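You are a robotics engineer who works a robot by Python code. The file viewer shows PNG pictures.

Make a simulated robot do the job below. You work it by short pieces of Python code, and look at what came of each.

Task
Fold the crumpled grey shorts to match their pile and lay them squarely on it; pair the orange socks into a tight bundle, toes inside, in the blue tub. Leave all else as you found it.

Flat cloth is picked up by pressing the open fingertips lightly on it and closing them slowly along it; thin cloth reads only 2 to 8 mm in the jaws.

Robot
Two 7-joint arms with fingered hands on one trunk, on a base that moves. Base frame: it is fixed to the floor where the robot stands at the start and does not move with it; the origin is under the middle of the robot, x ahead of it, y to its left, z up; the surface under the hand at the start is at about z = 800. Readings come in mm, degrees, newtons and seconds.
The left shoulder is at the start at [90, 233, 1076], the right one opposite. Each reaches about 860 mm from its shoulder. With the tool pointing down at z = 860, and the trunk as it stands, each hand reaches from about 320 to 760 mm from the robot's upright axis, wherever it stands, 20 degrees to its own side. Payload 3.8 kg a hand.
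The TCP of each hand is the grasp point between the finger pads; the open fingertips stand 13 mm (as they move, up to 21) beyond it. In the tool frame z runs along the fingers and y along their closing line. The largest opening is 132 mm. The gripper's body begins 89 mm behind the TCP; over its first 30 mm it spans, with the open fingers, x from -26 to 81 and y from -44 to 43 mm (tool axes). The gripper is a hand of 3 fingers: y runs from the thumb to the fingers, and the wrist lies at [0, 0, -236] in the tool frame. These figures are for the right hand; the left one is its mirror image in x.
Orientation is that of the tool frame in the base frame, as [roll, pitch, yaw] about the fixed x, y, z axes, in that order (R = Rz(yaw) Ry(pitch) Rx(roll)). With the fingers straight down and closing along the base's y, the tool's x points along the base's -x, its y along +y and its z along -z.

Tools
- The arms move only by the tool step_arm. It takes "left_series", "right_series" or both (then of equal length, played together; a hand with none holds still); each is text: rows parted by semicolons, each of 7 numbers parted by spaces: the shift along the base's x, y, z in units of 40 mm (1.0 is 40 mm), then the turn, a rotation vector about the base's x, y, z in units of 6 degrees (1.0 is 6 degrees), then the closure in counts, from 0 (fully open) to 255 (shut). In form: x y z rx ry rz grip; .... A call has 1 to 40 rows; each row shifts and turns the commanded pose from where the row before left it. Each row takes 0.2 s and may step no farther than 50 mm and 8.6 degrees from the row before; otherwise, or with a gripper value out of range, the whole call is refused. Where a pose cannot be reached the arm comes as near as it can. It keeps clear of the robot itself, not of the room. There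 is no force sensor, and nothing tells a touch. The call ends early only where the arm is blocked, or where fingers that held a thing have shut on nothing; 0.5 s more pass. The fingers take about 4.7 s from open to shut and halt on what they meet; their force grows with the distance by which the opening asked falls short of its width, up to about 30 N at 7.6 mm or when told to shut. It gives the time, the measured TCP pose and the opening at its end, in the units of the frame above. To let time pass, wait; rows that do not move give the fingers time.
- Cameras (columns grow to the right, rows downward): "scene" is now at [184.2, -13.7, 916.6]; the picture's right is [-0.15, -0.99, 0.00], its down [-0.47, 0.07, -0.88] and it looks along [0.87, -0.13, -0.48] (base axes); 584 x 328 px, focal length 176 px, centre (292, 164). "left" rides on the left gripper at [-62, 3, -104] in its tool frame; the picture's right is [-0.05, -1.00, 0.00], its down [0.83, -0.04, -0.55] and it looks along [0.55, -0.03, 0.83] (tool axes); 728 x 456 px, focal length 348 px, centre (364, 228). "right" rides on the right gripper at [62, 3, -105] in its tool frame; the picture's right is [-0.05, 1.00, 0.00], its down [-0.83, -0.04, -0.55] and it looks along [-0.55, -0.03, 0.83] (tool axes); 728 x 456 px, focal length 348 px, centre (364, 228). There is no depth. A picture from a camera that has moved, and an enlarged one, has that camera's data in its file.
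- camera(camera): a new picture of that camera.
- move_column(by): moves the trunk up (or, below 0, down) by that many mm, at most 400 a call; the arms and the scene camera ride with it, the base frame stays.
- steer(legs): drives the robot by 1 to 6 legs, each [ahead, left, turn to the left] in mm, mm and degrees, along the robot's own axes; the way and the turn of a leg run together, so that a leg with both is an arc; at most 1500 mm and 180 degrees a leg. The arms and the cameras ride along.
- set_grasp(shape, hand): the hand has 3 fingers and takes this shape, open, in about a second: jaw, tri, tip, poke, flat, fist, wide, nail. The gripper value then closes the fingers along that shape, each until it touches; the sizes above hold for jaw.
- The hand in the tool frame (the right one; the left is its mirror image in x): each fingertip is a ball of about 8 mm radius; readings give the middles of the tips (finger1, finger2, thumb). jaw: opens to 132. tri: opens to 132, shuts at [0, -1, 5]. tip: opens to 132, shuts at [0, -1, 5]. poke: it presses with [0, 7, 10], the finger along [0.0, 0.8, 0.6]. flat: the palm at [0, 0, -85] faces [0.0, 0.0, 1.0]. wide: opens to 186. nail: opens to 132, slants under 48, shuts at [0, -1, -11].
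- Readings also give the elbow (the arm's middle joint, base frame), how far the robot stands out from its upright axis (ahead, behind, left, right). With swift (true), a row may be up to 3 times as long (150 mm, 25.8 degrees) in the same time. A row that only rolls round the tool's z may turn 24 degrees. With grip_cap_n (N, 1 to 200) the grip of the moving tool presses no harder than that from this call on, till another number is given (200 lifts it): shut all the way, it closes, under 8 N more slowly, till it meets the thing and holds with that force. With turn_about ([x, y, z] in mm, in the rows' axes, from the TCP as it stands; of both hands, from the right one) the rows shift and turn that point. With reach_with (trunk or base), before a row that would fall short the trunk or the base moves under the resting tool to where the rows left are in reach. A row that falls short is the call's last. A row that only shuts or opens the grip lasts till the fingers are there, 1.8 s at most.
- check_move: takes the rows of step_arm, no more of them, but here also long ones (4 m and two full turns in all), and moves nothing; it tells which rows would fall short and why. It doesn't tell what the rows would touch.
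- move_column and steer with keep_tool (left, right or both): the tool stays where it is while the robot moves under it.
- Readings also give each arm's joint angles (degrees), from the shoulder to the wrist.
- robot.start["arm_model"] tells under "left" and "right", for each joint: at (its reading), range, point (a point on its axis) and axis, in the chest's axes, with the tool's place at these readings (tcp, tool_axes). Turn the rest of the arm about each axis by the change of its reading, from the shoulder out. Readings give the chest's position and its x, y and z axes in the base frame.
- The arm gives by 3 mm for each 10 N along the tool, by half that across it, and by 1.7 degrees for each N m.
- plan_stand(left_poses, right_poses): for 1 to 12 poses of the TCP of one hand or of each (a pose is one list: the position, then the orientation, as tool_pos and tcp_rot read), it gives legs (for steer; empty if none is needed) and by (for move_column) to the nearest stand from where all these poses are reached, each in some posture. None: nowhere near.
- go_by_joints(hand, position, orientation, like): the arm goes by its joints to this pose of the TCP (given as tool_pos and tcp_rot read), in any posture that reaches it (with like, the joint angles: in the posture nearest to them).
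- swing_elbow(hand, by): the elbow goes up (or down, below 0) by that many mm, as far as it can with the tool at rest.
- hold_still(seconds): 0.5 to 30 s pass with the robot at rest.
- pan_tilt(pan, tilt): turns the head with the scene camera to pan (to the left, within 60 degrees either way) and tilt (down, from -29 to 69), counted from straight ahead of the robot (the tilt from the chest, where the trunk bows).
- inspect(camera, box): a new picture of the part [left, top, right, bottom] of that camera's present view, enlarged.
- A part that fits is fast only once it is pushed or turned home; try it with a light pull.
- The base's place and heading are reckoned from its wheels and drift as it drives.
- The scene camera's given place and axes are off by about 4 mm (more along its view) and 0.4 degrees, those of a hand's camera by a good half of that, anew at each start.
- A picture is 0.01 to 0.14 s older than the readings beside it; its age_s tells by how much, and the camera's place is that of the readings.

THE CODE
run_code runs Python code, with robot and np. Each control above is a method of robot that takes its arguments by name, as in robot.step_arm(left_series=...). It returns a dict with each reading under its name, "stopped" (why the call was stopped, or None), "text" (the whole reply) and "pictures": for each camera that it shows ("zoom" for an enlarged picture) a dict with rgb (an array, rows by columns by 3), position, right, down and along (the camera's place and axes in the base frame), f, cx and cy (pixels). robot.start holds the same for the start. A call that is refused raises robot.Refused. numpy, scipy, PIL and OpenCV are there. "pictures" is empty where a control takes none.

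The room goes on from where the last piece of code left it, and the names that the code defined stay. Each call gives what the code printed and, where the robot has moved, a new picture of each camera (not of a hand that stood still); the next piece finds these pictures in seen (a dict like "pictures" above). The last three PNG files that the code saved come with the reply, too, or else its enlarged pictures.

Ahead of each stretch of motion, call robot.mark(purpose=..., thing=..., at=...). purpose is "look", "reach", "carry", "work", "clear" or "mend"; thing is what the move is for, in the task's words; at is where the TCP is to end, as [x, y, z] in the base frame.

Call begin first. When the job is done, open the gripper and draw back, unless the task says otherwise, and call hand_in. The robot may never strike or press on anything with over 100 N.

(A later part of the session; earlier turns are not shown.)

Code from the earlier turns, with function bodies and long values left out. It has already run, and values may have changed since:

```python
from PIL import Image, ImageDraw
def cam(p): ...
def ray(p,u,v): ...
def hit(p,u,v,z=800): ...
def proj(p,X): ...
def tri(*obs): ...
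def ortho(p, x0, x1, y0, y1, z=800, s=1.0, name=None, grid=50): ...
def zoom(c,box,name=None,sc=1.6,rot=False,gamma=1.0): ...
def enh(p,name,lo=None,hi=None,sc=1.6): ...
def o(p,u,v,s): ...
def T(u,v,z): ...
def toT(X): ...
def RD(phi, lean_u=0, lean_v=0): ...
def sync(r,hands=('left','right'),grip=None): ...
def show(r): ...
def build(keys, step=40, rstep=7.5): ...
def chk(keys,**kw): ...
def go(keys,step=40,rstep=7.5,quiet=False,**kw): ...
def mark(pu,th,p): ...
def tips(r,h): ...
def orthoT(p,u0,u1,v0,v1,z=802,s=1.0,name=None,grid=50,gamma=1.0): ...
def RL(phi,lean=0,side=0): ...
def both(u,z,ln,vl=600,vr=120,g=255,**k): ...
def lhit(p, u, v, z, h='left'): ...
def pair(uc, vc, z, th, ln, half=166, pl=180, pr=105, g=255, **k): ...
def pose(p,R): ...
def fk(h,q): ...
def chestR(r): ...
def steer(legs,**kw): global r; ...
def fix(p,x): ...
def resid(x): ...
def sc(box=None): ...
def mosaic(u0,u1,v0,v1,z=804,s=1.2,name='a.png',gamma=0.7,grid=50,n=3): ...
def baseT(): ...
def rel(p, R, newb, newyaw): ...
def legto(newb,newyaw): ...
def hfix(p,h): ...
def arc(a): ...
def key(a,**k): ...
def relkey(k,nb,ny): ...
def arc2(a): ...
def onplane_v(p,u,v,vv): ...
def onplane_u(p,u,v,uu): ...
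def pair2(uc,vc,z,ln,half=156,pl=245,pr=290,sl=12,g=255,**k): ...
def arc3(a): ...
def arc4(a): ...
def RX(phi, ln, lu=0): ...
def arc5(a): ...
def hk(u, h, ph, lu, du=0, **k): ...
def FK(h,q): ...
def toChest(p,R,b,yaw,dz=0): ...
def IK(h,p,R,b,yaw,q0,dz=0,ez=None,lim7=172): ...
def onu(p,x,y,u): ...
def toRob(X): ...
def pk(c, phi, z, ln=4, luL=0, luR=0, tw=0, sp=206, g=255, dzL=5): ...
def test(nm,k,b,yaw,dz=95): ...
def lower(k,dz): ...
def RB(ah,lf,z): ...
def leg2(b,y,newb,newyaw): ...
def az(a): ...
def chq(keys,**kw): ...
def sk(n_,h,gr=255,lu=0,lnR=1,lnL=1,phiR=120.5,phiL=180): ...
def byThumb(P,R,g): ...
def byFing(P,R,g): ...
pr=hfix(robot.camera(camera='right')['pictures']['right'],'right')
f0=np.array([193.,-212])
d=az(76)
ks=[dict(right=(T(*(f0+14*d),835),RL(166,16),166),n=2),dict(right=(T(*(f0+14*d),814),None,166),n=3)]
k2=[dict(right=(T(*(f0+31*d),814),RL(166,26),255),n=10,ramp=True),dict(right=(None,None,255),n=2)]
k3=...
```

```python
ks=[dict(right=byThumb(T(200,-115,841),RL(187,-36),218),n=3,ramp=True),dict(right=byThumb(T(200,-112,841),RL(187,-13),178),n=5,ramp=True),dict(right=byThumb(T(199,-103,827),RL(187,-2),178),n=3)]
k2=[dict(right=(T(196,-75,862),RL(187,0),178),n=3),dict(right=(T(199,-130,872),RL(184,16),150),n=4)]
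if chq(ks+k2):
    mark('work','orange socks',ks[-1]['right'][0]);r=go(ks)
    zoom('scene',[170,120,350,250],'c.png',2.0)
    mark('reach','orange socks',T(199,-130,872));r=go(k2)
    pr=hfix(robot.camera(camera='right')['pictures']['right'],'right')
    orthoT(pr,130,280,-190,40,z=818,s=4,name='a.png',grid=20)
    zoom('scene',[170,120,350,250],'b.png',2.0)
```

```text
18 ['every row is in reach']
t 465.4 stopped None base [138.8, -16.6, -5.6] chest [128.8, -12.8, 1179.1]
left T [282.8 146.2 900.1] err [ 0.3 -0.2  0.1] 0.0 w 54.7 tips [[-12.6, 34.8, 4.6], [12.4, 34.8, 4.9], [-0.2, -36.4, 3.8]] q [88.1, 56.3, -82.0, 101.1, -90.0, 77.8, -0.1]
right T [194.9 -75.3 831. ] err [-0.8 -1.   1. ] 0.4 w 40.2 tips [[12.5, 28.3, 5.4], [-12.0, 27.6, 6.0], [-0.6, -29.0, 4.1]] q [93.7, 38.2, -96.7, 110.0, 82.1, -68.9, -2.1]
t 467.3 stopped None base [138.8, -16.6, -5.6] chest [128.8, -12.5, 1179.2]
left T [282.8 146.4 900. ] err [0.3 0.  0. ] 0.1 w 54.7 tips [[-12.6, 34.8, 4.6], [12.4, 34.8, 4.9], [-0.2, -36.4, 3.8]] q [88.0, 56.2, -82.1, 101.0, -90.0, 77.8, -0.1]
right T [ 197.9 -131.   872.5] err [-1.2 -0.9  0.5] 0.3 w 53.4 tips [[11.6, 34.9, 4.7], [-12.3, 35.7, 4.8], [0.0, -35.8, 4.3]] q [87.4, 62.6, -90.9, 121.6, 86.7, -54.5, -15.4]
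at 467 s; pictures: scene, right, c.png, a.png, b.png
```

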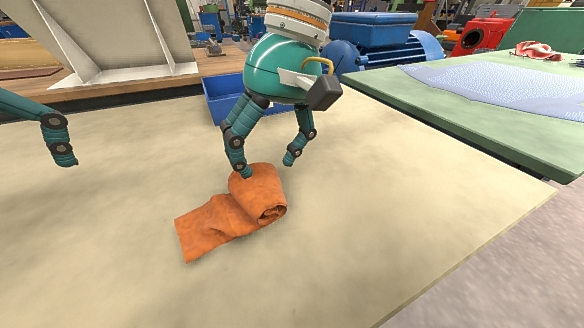

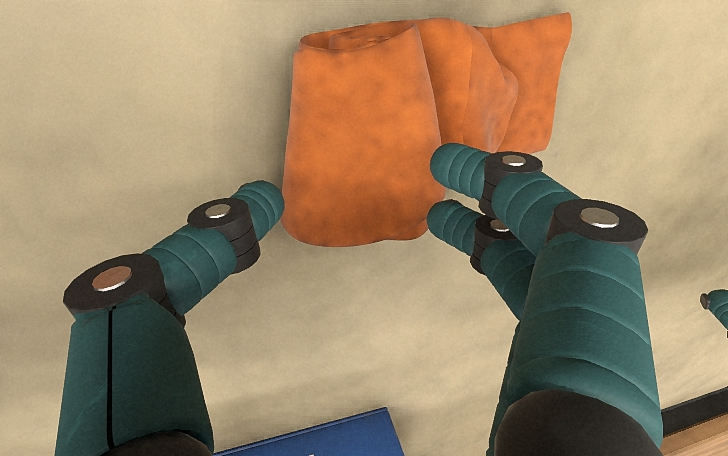

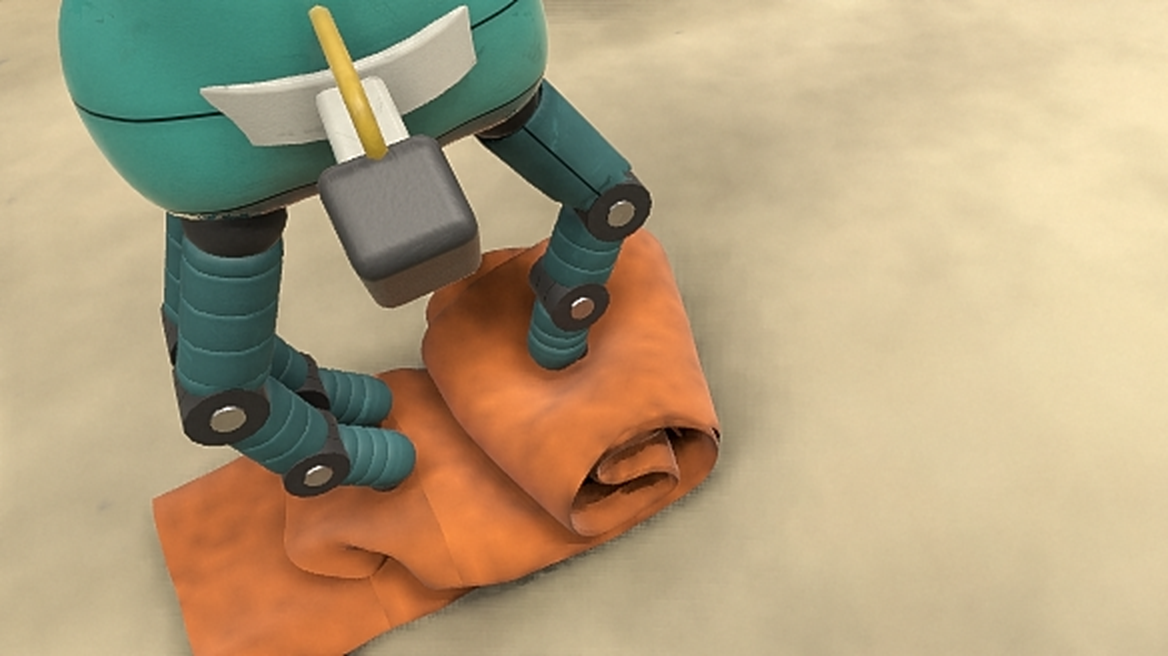

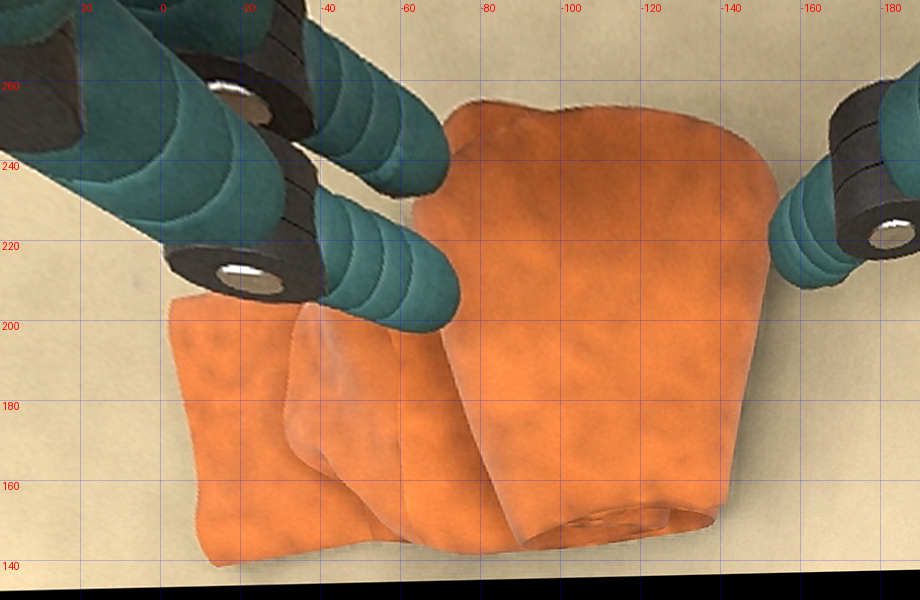

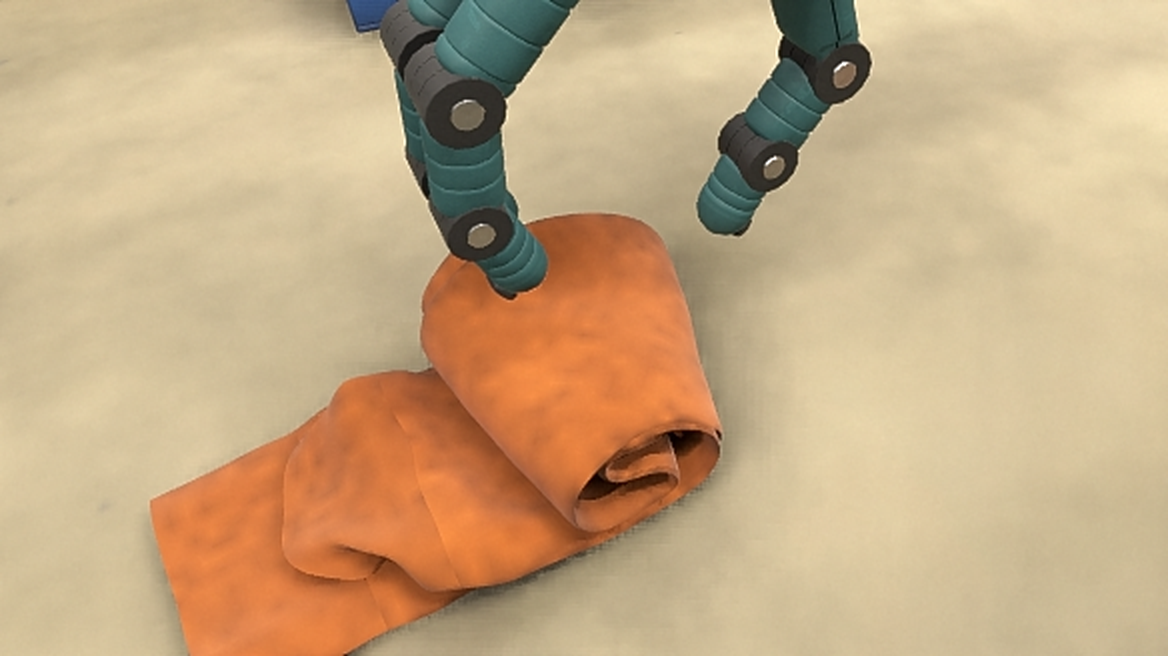

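```python
f0=np.array([203.,-149]);d=az(92)
ks=[dict(right=(T(*(f0+16*d),845),RL(182,20),148),n=2),dict(right=(T(*(f0+16*d),817),None,148),n=3)]
k2=[dict(right=(T(*(f0+36*d),818),RL(182,28),255),n=12,ramp=True),dict(right=(None,None,255),n=2)]
k3=[dict(right=(T(200,-104,836),RL(183,4),255),n=4),dict(right=(T(198,-86,847),RL(185,-28),255),n=5),dict(right=(T(195,-66,844),RL(187,-44),255),n=3),dict(right=(T(192,-40,836),RL(188,-47),255),n=4)]
if chq(ks+k2+k3):
    mark('reach','orange socks',T(*(f0+16*d),817));r=go(ks)
    mark('work','orange socks',T(*(f0+36*d),818));r=go(k2)
    zoom('scene',[170,120,350,250],'b.png',2.0)
```

```text
35 ['every row is in reach']
t 468.7 stopped None base [138.7, -16.6, -5.6] chest [127.0, -12.2, 1179.9]
left T [282.3 146.3 899.6] err [-0.2  0.  -0.4] 0.0 w 54.7 tips [[-12.6, 34.8, 4.6], [12.4, 34.8, 4.9], [-0.2, -36.4, 3.8]] q [87.7, 56.0, -82.2, 100.7, -90.0, 77.7, -0.3]
right T [ 201.5 -134.9  820.8] err [-1.2 -1.7  3.8] 0.5 w 54.6 tips [[12.3, 36.0, 5.4], [-12.2, 35.8, 4.9], [-0.4, -34.5, 3.6]] q [80.4, 61.4, -93.3, 117.7, 81.2, -46.6, -16.4]
t 471.7 stopped None base [138.8, -16.6, -5.6] chest [128.0, -12.4, 1179.9]
left T [282.8 146.3 900.1] err [ 0.3 -0.1  0.1] 0.0 w 54.7 tips [[-12.6, 34.8, 4.6], [12.4, 34.8, 4.9], [-0.2, -36.4, 3.8]] q [87.8, 56.1, -82.1, 100.8, -90.0, 77.7, -0.2]
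right T [ 200.6 -113.2  819.5] err [-1.1  0.   1.5] 0.5 w 19.5 tips [[11.7, 14.9, 3.5], [-11.7, 16.2, 4.1], [0.4, -10.4, 1.4]] q [76.2, 62.1, -91.2, 116.9, 83.4, -38.9, -21.3]
at 472 s; pictures: scene, right, b.png
```

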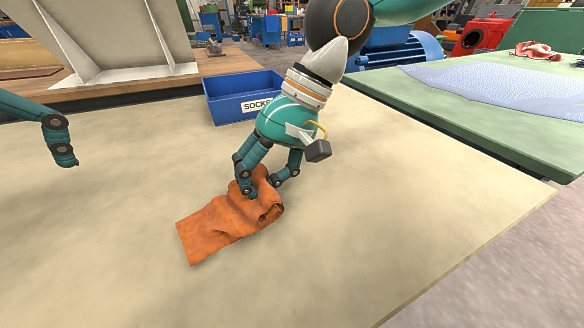

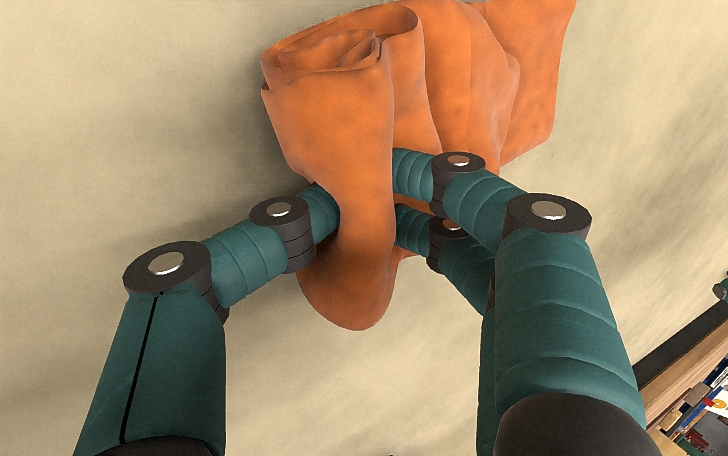

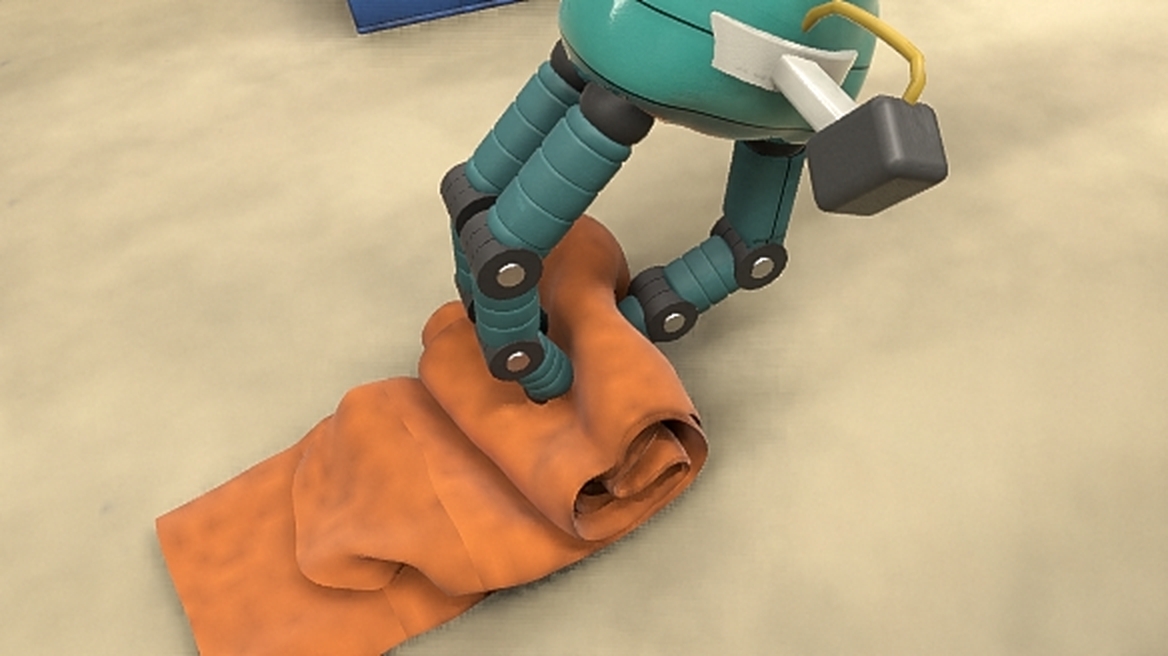

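```python
mark('work','orange socks',T(192,-40,836));r=go(k3)
zoom('scene',[140,140,320,280],'b.png',2.0)
```

```text
t 475.4 stopped None base [138.8, -16.6, -5.6] chest [128.5, -12.5, 1179.6]
left T [282.8 146.2 900.2] err [ 0.3 -0.2  0.2] 0.0 w 54.7 tips [[-12.6, 34.8, 4.6], [12.4, 34.8, 4.9], [-0.2, -36.4, 3.8]] q [88.0, 56.2, -82.1, 101.0, -90.0, 77.8, -0.1]
right T [191.1 -41.  836.7] err [-1.  -0.8  0.7] 0.4 w 16.8 tips [[12.3, 13.2, 3.2], [-11.7, 12.7, 2.5], [0.2, -12.8, 2.3]] q [102.6, -2.0, -109.6, 71.7, 97.1, -101.1, -3.9]
at 475 s; pictures: scene, right, b.png
```

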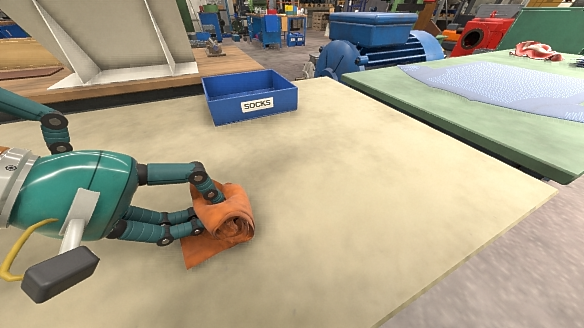

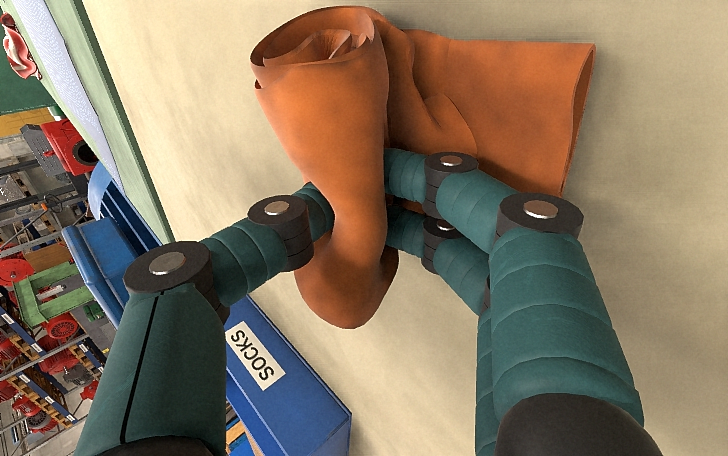

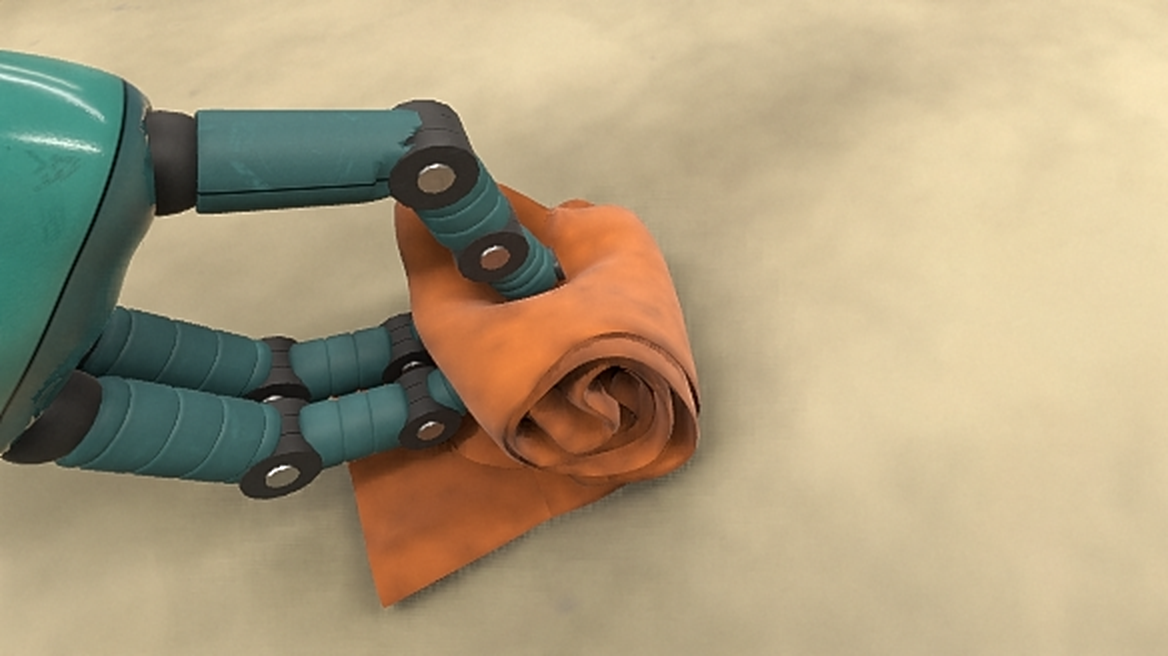

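```python
ks=[dict(right=byThumb(T(192,-50,846),RL(188,-37),212),n=3,ramp=True),dict(right=byThumb(T(192,-46,846),RL(188,-16),172),n=5,ramp=True),dict(right=byThumb(T(190,-33,833),RL(188,-6),172),n=4)]
k2=[dict(right=(T(186,-6,868),RL(188,-2),165),n=3),dict(right=(T(190,-45,880),RL(186,8),110),n=5)]
if chq(ks+k2):
    mark('work','orange socks',ks[-1]['right'][0]);r=go(ks)
    zoom('scene',[140,140,320,280],'c.png',2.0)
    mark('reach','orange socks',T(190,-45,880));r=go(k2)
    pr=hfix(robot.camera(camera='right')['pictures']['right'],'right')
    orthoT(pr,110,280,-130,80,z=820,s=4,name='a.png',grid=20)
    zoom('scene',[140,140,320,280],'b.png',2.0)
```

```text
20 ['every row is in reach']
t 478.3 stopped None base [138.8, -16.6, -5.6] chest [128.8, -12.5, 1179.3]
left T [282.9 146.4 900. ] err [0.4 0.  0. ] 0.0 w 54.7 tips [[-12.6, 34.8, 4.6], [12.4, 34.8, 4.9], [-0.2, -36.4, 3.8]] q [88.1, 56.2, -82.0, 101.1, -90.0, 77.8, -0.1]
right T [184.7  -3.3 834.9] err [-1.1 -0.6  1.1] 0.1 w 43.4 tips [[11.6, 29.0, 5.1], [-12.2, 29.8, 6.3], [0.5, -30.6, 3.7]] q [98.8, 23.4, -97.2, 99.4, 87.6, -72.0, 0.7]
t 480.5 stopped None base [138.8, -16.6, -5.6] chest [128.7, -12.3, 1179.4]
left T [282.9 146.5 899.9] err [ 0.4  0.1 -0.1] 0.1 w 54.7 tips [[-12.6, 34.8, 4.6], [12.4, 34.8, 4.9], [-0.2, -36.4, 3.8]] q [88.0, 56.2, -82.1, 101.0, -90.0, 77.8, -0.1]
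right T [188.7 -44.6 881.1] err [-1.3  0.6  1.1] 0.2 w 74.7 tips [[12.1, 45.0, 4.5], [-11.8, 44.9, 4.6], [-0.1, -46.1, 3.8]] q [96.4, 43.3, -92.4, 114.7, 87.1, -62.6, -2.5]
at 481 s; pictures: scene, right, c.png, a.png, b.png
```

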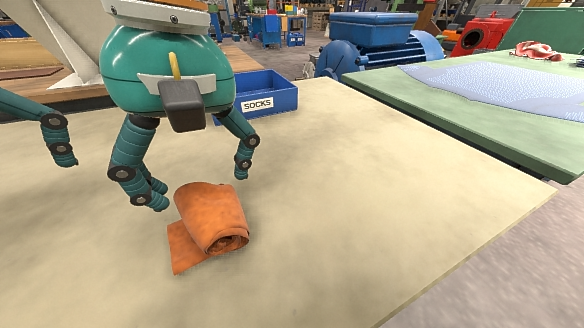

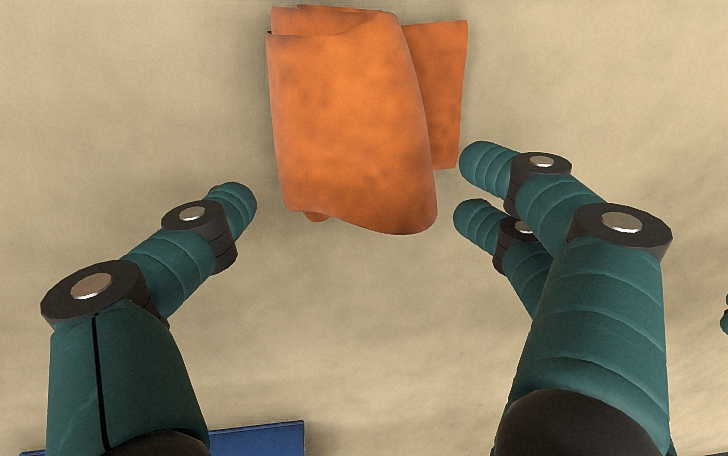

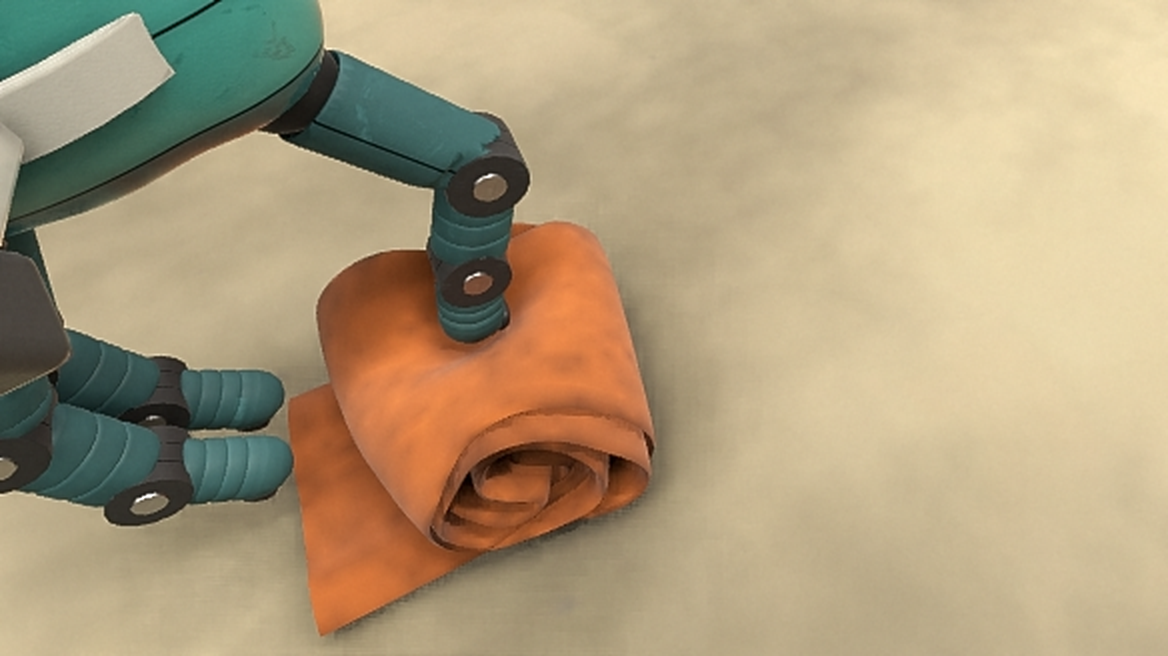

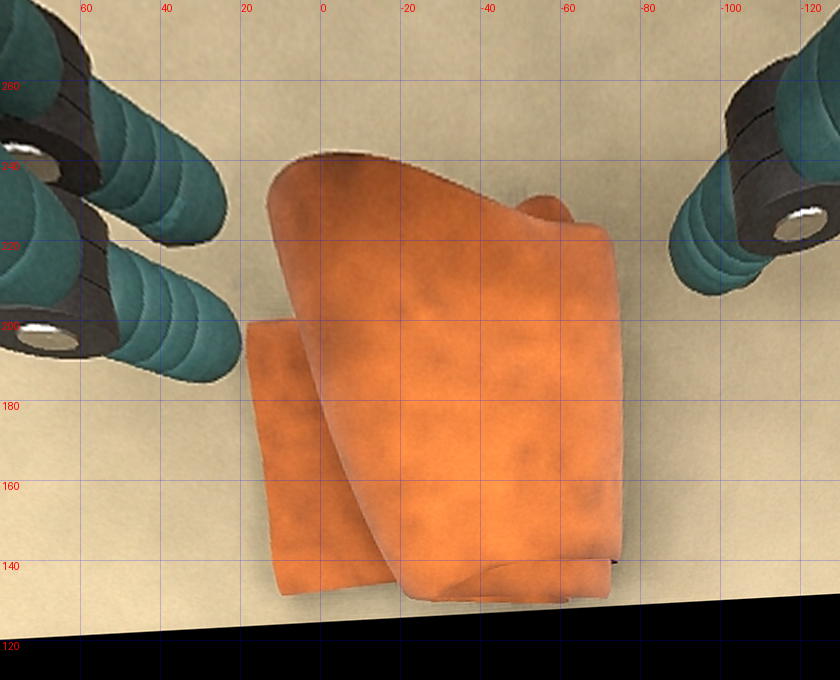

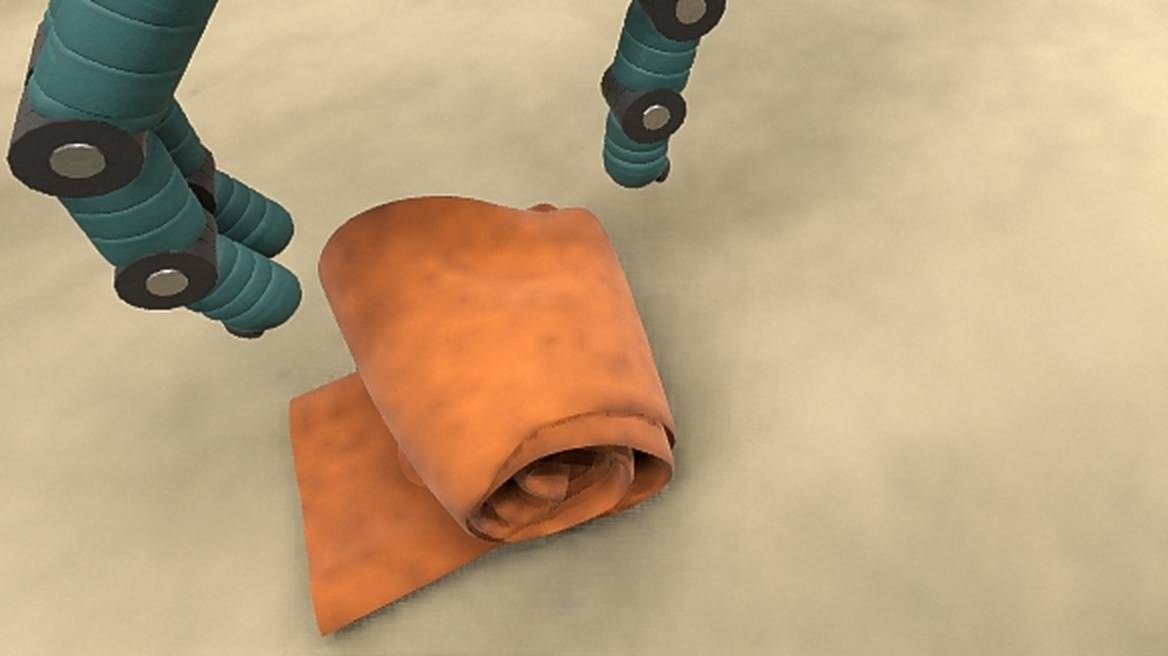

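```python
print('tail',[toT(hit(pr,x,y,799)).round()[:2] for x,y in[(468,20),(463,95),(459,168)]])
zs=sc([195,60,305,135]);Image.fromarray((255*(zs['rgb']/255.)**0.7).astype(np.uint8)).resize((1168,656),Image.LANCZOS).save('b.png')
zr=hfix(zoom('right',[0,380,340,456],'a.png',1.5,gamma=0.6),'right')
```

```text
tail [array([132.,  19.]), array([166.,  24.]), array([209.,  31.])]
at 481 s; pictures: b.png, a.png
```

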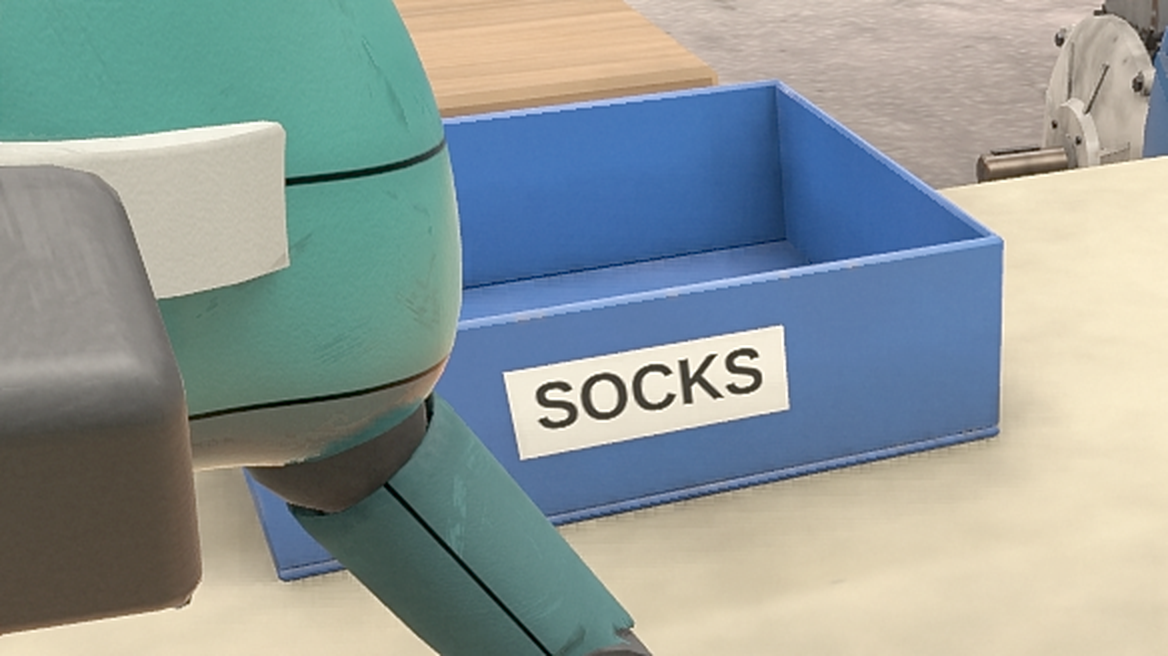

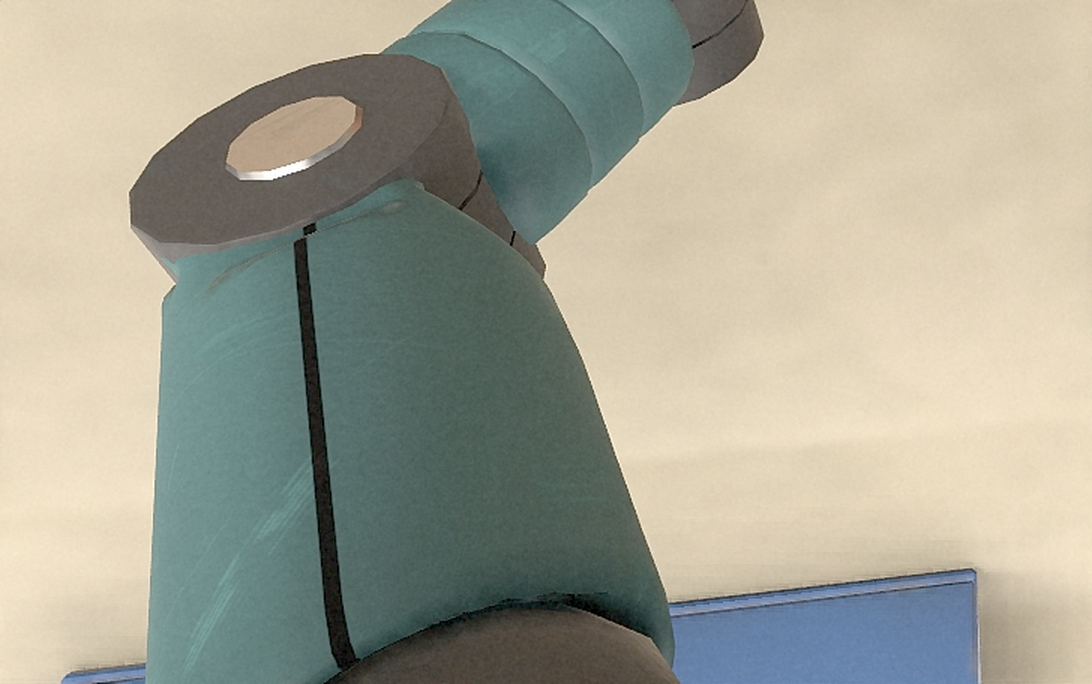

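```python
fr=toT(hit(*o(zs,998,435,2),802));fl=toT(hit(*o(zs,281,580,2),802));print('front',fr.round(),fl.round())
top=onu(zs,1003/2,238/2,fr[0]);print('top',top)
print('back top',toT(hit(*o(zs,778,82,2),top[2])).round(),'back floor',toT(hit(*o(zs,786,240,2),806)).round())
print('Rcam',toT(hit(*o(zr,975,570,1.5),798)).round(),toT(hit(*o(zr,65,674,1.5),798)).round())
Pt=np.array([181.,-30])
ks=[dict(right=byThumb(T(*Pt,862),RL(188,-22),146),n=5),dict(right=byThumb(T(*Pt,831.5),RL(188,-22),146),n=4)]
k2=[dict(right=byThumb(T(*Pt,831),RL(188,-31),195),n=6,ramp=True),dict(right=byThumb(T(*Pt,830),RL(188,-35),222),n=4,ramp=True),dict(right=(None,None,255),n=5,ramp=True),dict(right=(None,None,255),n=2)]
k3=[dict(right=(T(185,-20,890),RL(192,-35),255)),dict(right=(T(400,-130,935),RL(240,-35),255)),dict(right=(T(590,-195,925),RL(268,-40),255)),dict(right=(T(603,-197,830),RL(268,-40),255))]
chq(ks+k2);chq([ks[-1]]+k3)
```

```text
front [ 473. -317.  802.] [481. -72. 802.]
top [ 473. -318.  870.]
back top [ 685. -321.  870.] back floor [ 685. -319.  806.]
Rcam [475. -73. 798.] [ 476. -319.  798.]
26 ['every row is in reach']
23 ['every row is in reach']
at 481 s; pictures: scene
```

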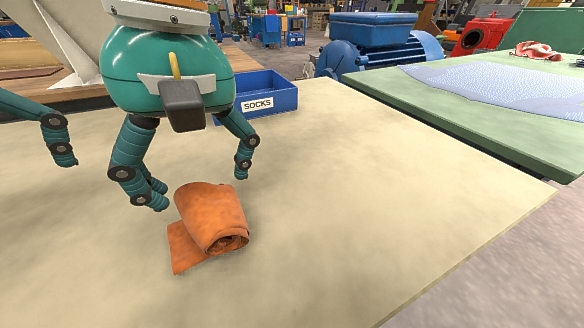

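```python
mark('reach','orange socks',ks[-1]['right'][0]);r=go(ks)
zoom('scene',[140,140,320,280],'a.png',2.0)
r=go(k2)
zoom('scene',[140,140,320,280],'b.png',2.0)
```

```text
t 482.8 stopped None base [138.8, -16.6, -5.6] chest [128.7, -12.4, 1179.3]
left T [282.8 146.4 900. ] err [0.3 0.  0. ] 0.0 w 54.7 tips [[-12.6, 34.8, 4.6], [12.4, 34.8, 4.9], [-0.2, -36.4, 3.8]] q [88.1, 56.2, -82.0, 101.0, -90.0, 77.8, -0.1]
right T [175.    6.2 823.1] err [-0.9  0.7  1.8] 0.1 w 56.3 tips [[12.8, 36.1, 5.2], [-12.2, 36.5, 5.1], [-0.4, -36.8, 4.3]] q [101.8, 8.7, -101.5, 85.9, 93.0, -83.5, 1.1]
t 488.2 stopped None base [138.8, -16.6, -5.6] chest [128.8, -12.5, 1179.3]
left T [282.9 146.3 900. ] err [ 0.4 -0.1  0. ] 0.0 w 54.7 tips [[-12.6, 34.8, 4.6], [12.4, 34.8, 4.9], [-0.2, -36.4, 3.8]] q [88.1, 56.2, -82.0, 101.1, -90.0, 77.8, -0.1]
right T [178.3 -14.1 824.2] err [-0.5 -0.6  1. ] 0.2 w 0.0 tips [[11.8, -2.1, 2.8], [-11.6, -1.6, 3.1], [-0.4, 3.1, 1.2]] q [102.2, 1.8, -105.2, 77.8, 95.5, -93.1, -0.6]
at 488 s; pictures: scene, right, a.png, b.png
```

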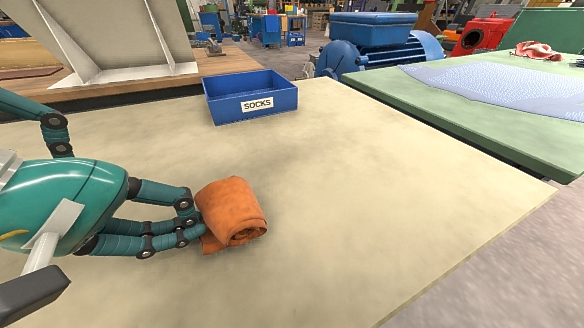

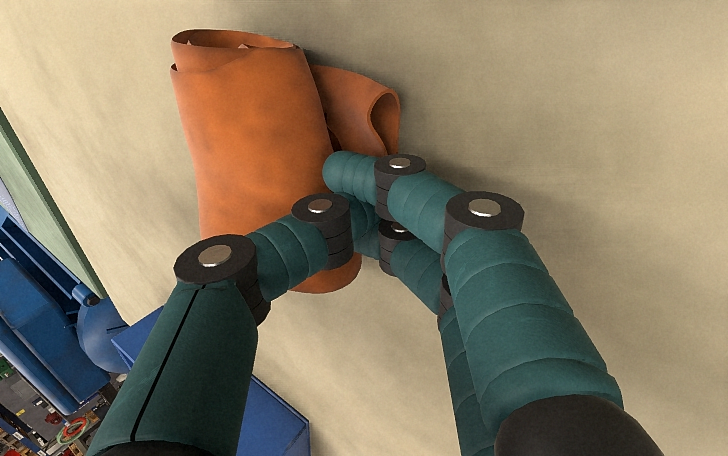

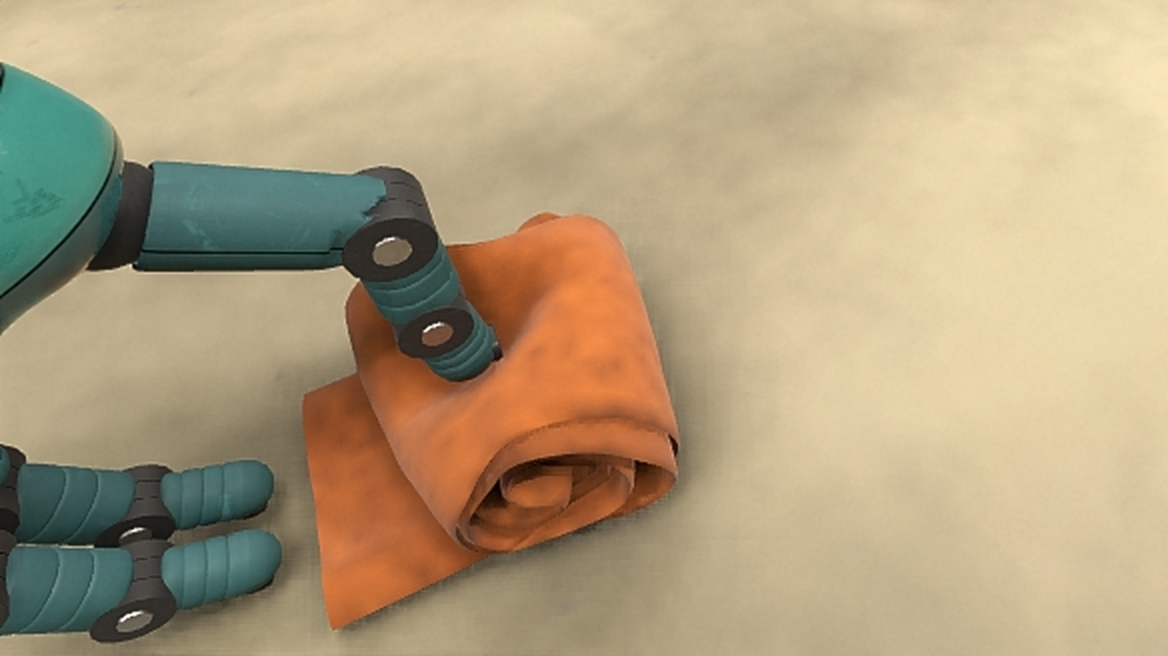

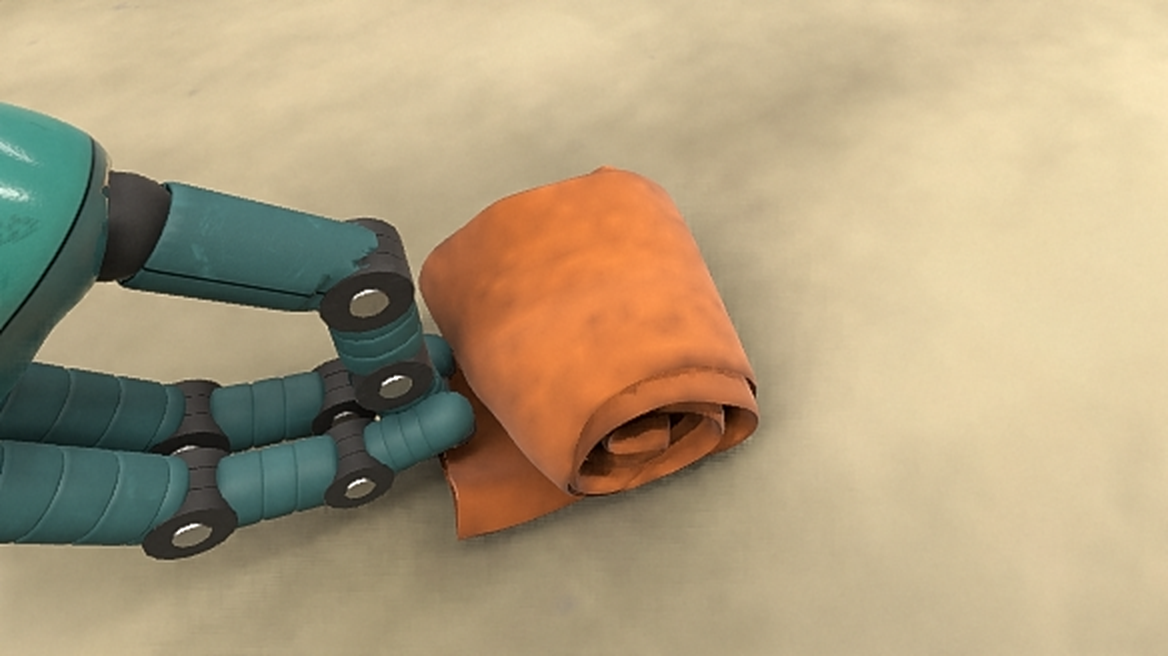

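```python
mark('mend','orange socks',T(183,-52,880))
ks=[dict(right=(T(177,-2,850),RL(188,-28),200),n=3),dict(right=(T(179,-20,882),RL(187,-12),110),n=6),dict(right=(T(183,-52,878),RL(186,0),40),n=9)]
if chq(ks):
    r=go(ks)
    pr=hfix(robot.camera(camera='right')['pictures']['right'],'right')
    orthoT(pr,110,280,-150,60,z=820,s=4,name='a.png',grid=20)
    zoom('scene',[150,140,330,280],'b.png',2.0)
```

```text
18 ['every row is in reach']
t 492.7 stopped None base [138.8, -16.6, -5.6] chest [128.1, -12.3, 1179.7]
left T [282.8 146.3 900. ] err [ 0.3 -0.1  0. ] 0.0 w 54.7 tips [[-12.6, 34.8, 4.6], [12.4, 34.8, 4.9], [-0.2, -36.4, 3.8]] q [87.9, 56.1, -82.1, 100.9, -90.0, 77.8, -0.2]
right T [181.3 -52.1 879.6] err [-1.6  0.2  1.6] 0.2 w 110.7 tips [[11.6, 63.4, 6.1], [-12.1, 62.7, 6.0], [-0.4, -64.8, 3.1]] q [99.7, 38.6, -94.7, 113.2, 88.5, -68.6, 0.8]
at 493 s; pictures: scene, right, a.png, b.png
```

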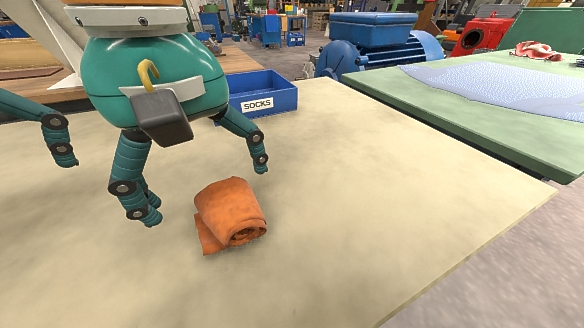

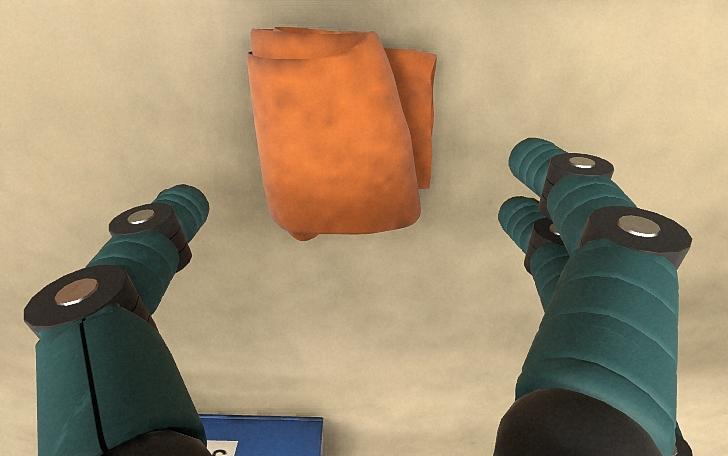

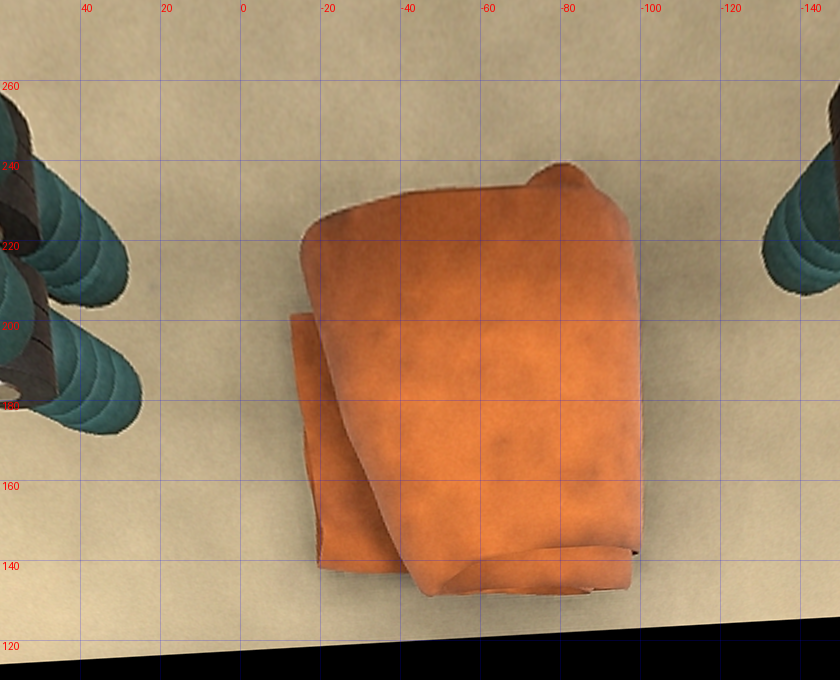

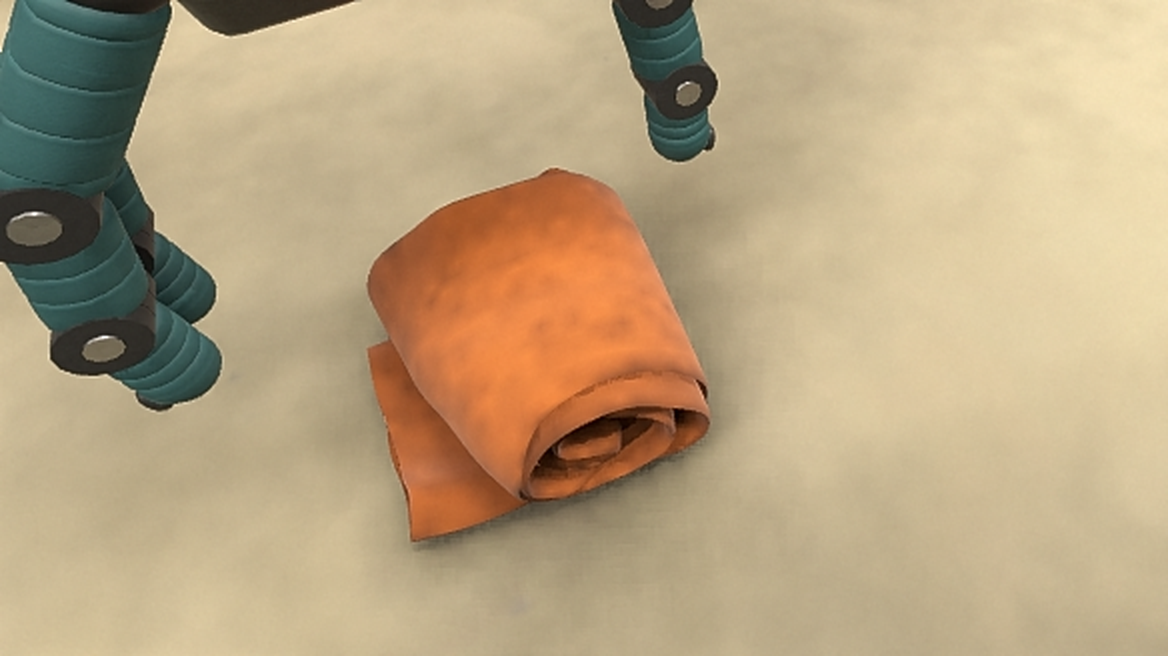

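```python
cB=np.array([182.,-55])
ks=[dict(right=(T(*cB,845),RL(186,1),62),n=3),dict(right=(T(*cB,807.5),None,62),n=4)]
k2=[dict(right=(T(182,-58,807.5),None,205),n=15,ramp=True),dict(right=(None,None,205),n=2)]
if chq(ks+k2):
    mark('reach','orange socks',T(*cB,807));r=go(ks+k2)
    zoom('scene',[150,140,330,280],'b.png',2.0)
```

```text
24 ['every row is in reach']
t 504.3 stopped None base [138.8, -16.6, -5.6] chest [128.1, -12.2, 1179.7]
left T [282.9 146.4 900.2] err [0.4 0.  0.2] 0.0 w 54.7 tips [[-12.6, 34.8, 4.6], [12.4, 34.8, 4.9], [-0.2, -36.4, 3.8]] q [87.9, 56.1, -82.1, 100.9, -90.0, 77.8, -0.2]
right T [180.8 -58.1 809.2] err [-1.2  0.1  1.7] 0.4 w 18.6 tips [[11.4, 15.5, 4.1], [-11.5, 14.3, 4.0], [0.2, -15.3, 2.7]] q [92.1, 36.1, -98.8, 109.8, 79.5, -63.7, 1.0]
at 504 s; pictures: scene, right, b.png
```

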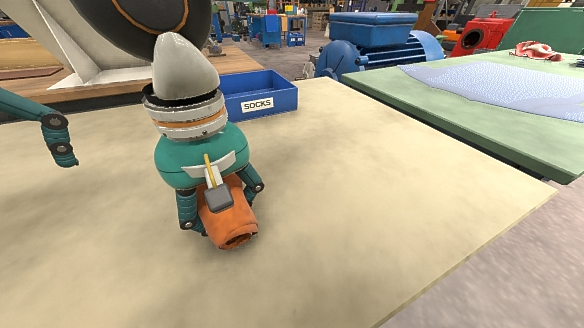

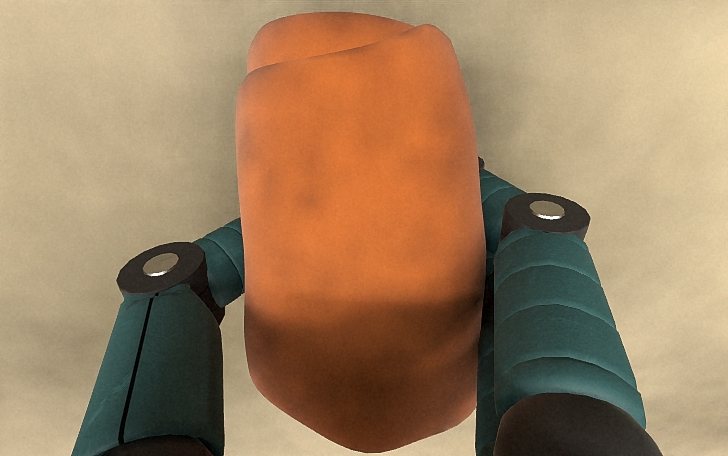

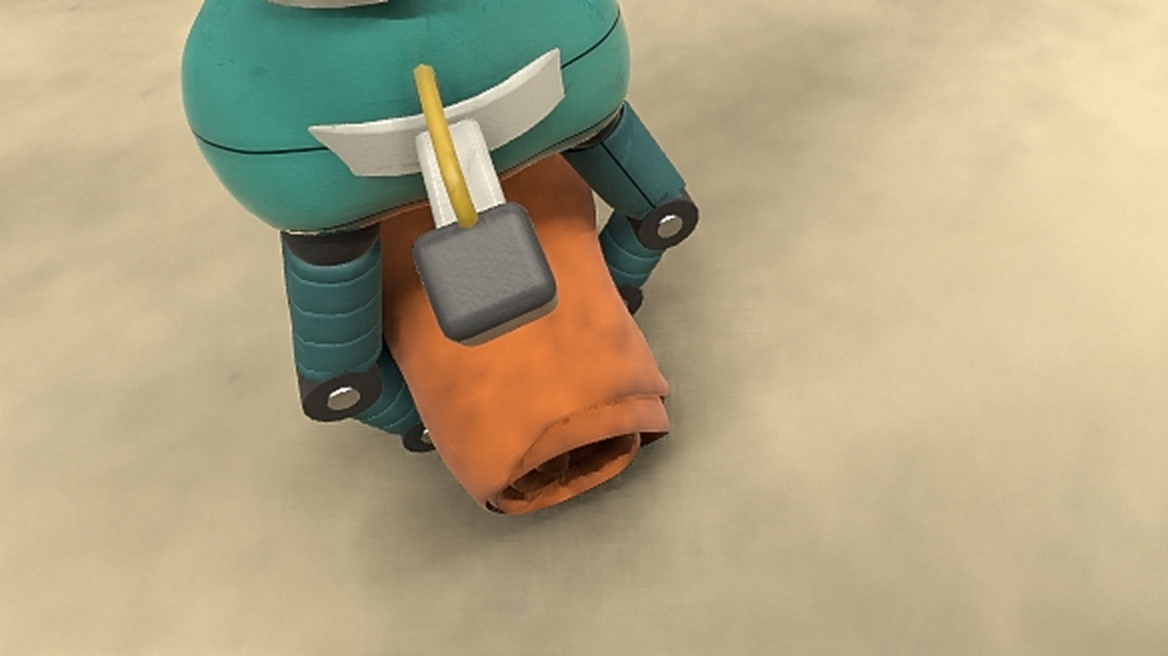

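```python
k3=[dict(right=(T(184,-58,840),RL(186,0),205),n=3),dict(right=(T(215,-75,895),RL(198,-8),205),n=4),dict(right=(T(330,-125,935),RL(228,-22),205),n=6)]
k4=[dict(right=(T(480,-170,940),RL(256,-34),205),n=6),dict(right=(T(595,-195,900),RL(268,-42),205),n=5)]
if chq(k3+k4):
    mark('carry','orange socks',T(330,-125,935));r=go(k3)
    zoom('scene',[170,30,350,150],'b.png',2.0)
```

```text
24 ['every row is in reach']
t 507.4 stopped None base [138.8, -16.6, -5.6] chest [128.3, -12.3, 1179.6]
left T [282.9 146.3 900. ] err [ 0.4 -0.1  0. ] 0.0 w 54.7 tips [[-12.6, 34.8, 4.6], [12.4, 34.8, 4.9], [-0.2, -36.4, 3.8]] q [87.9, 56.1, -82.1, 100.9, -90.0, 77.8, -0.1]
right T [ 330.  -125.6  936.7] err [-0.1 -0.5  1.7] 0.2 w 17.6 tips [[12.4, 16.1, 6.1], [-12.5, 15.8, 5.1], [0.3, -16.9, 3.7]] q [107.8, 40.8, -99.8, 99.2, 82.6, -78.4, -53.8]
at 508 s; pictures: scene, right, b.png
```

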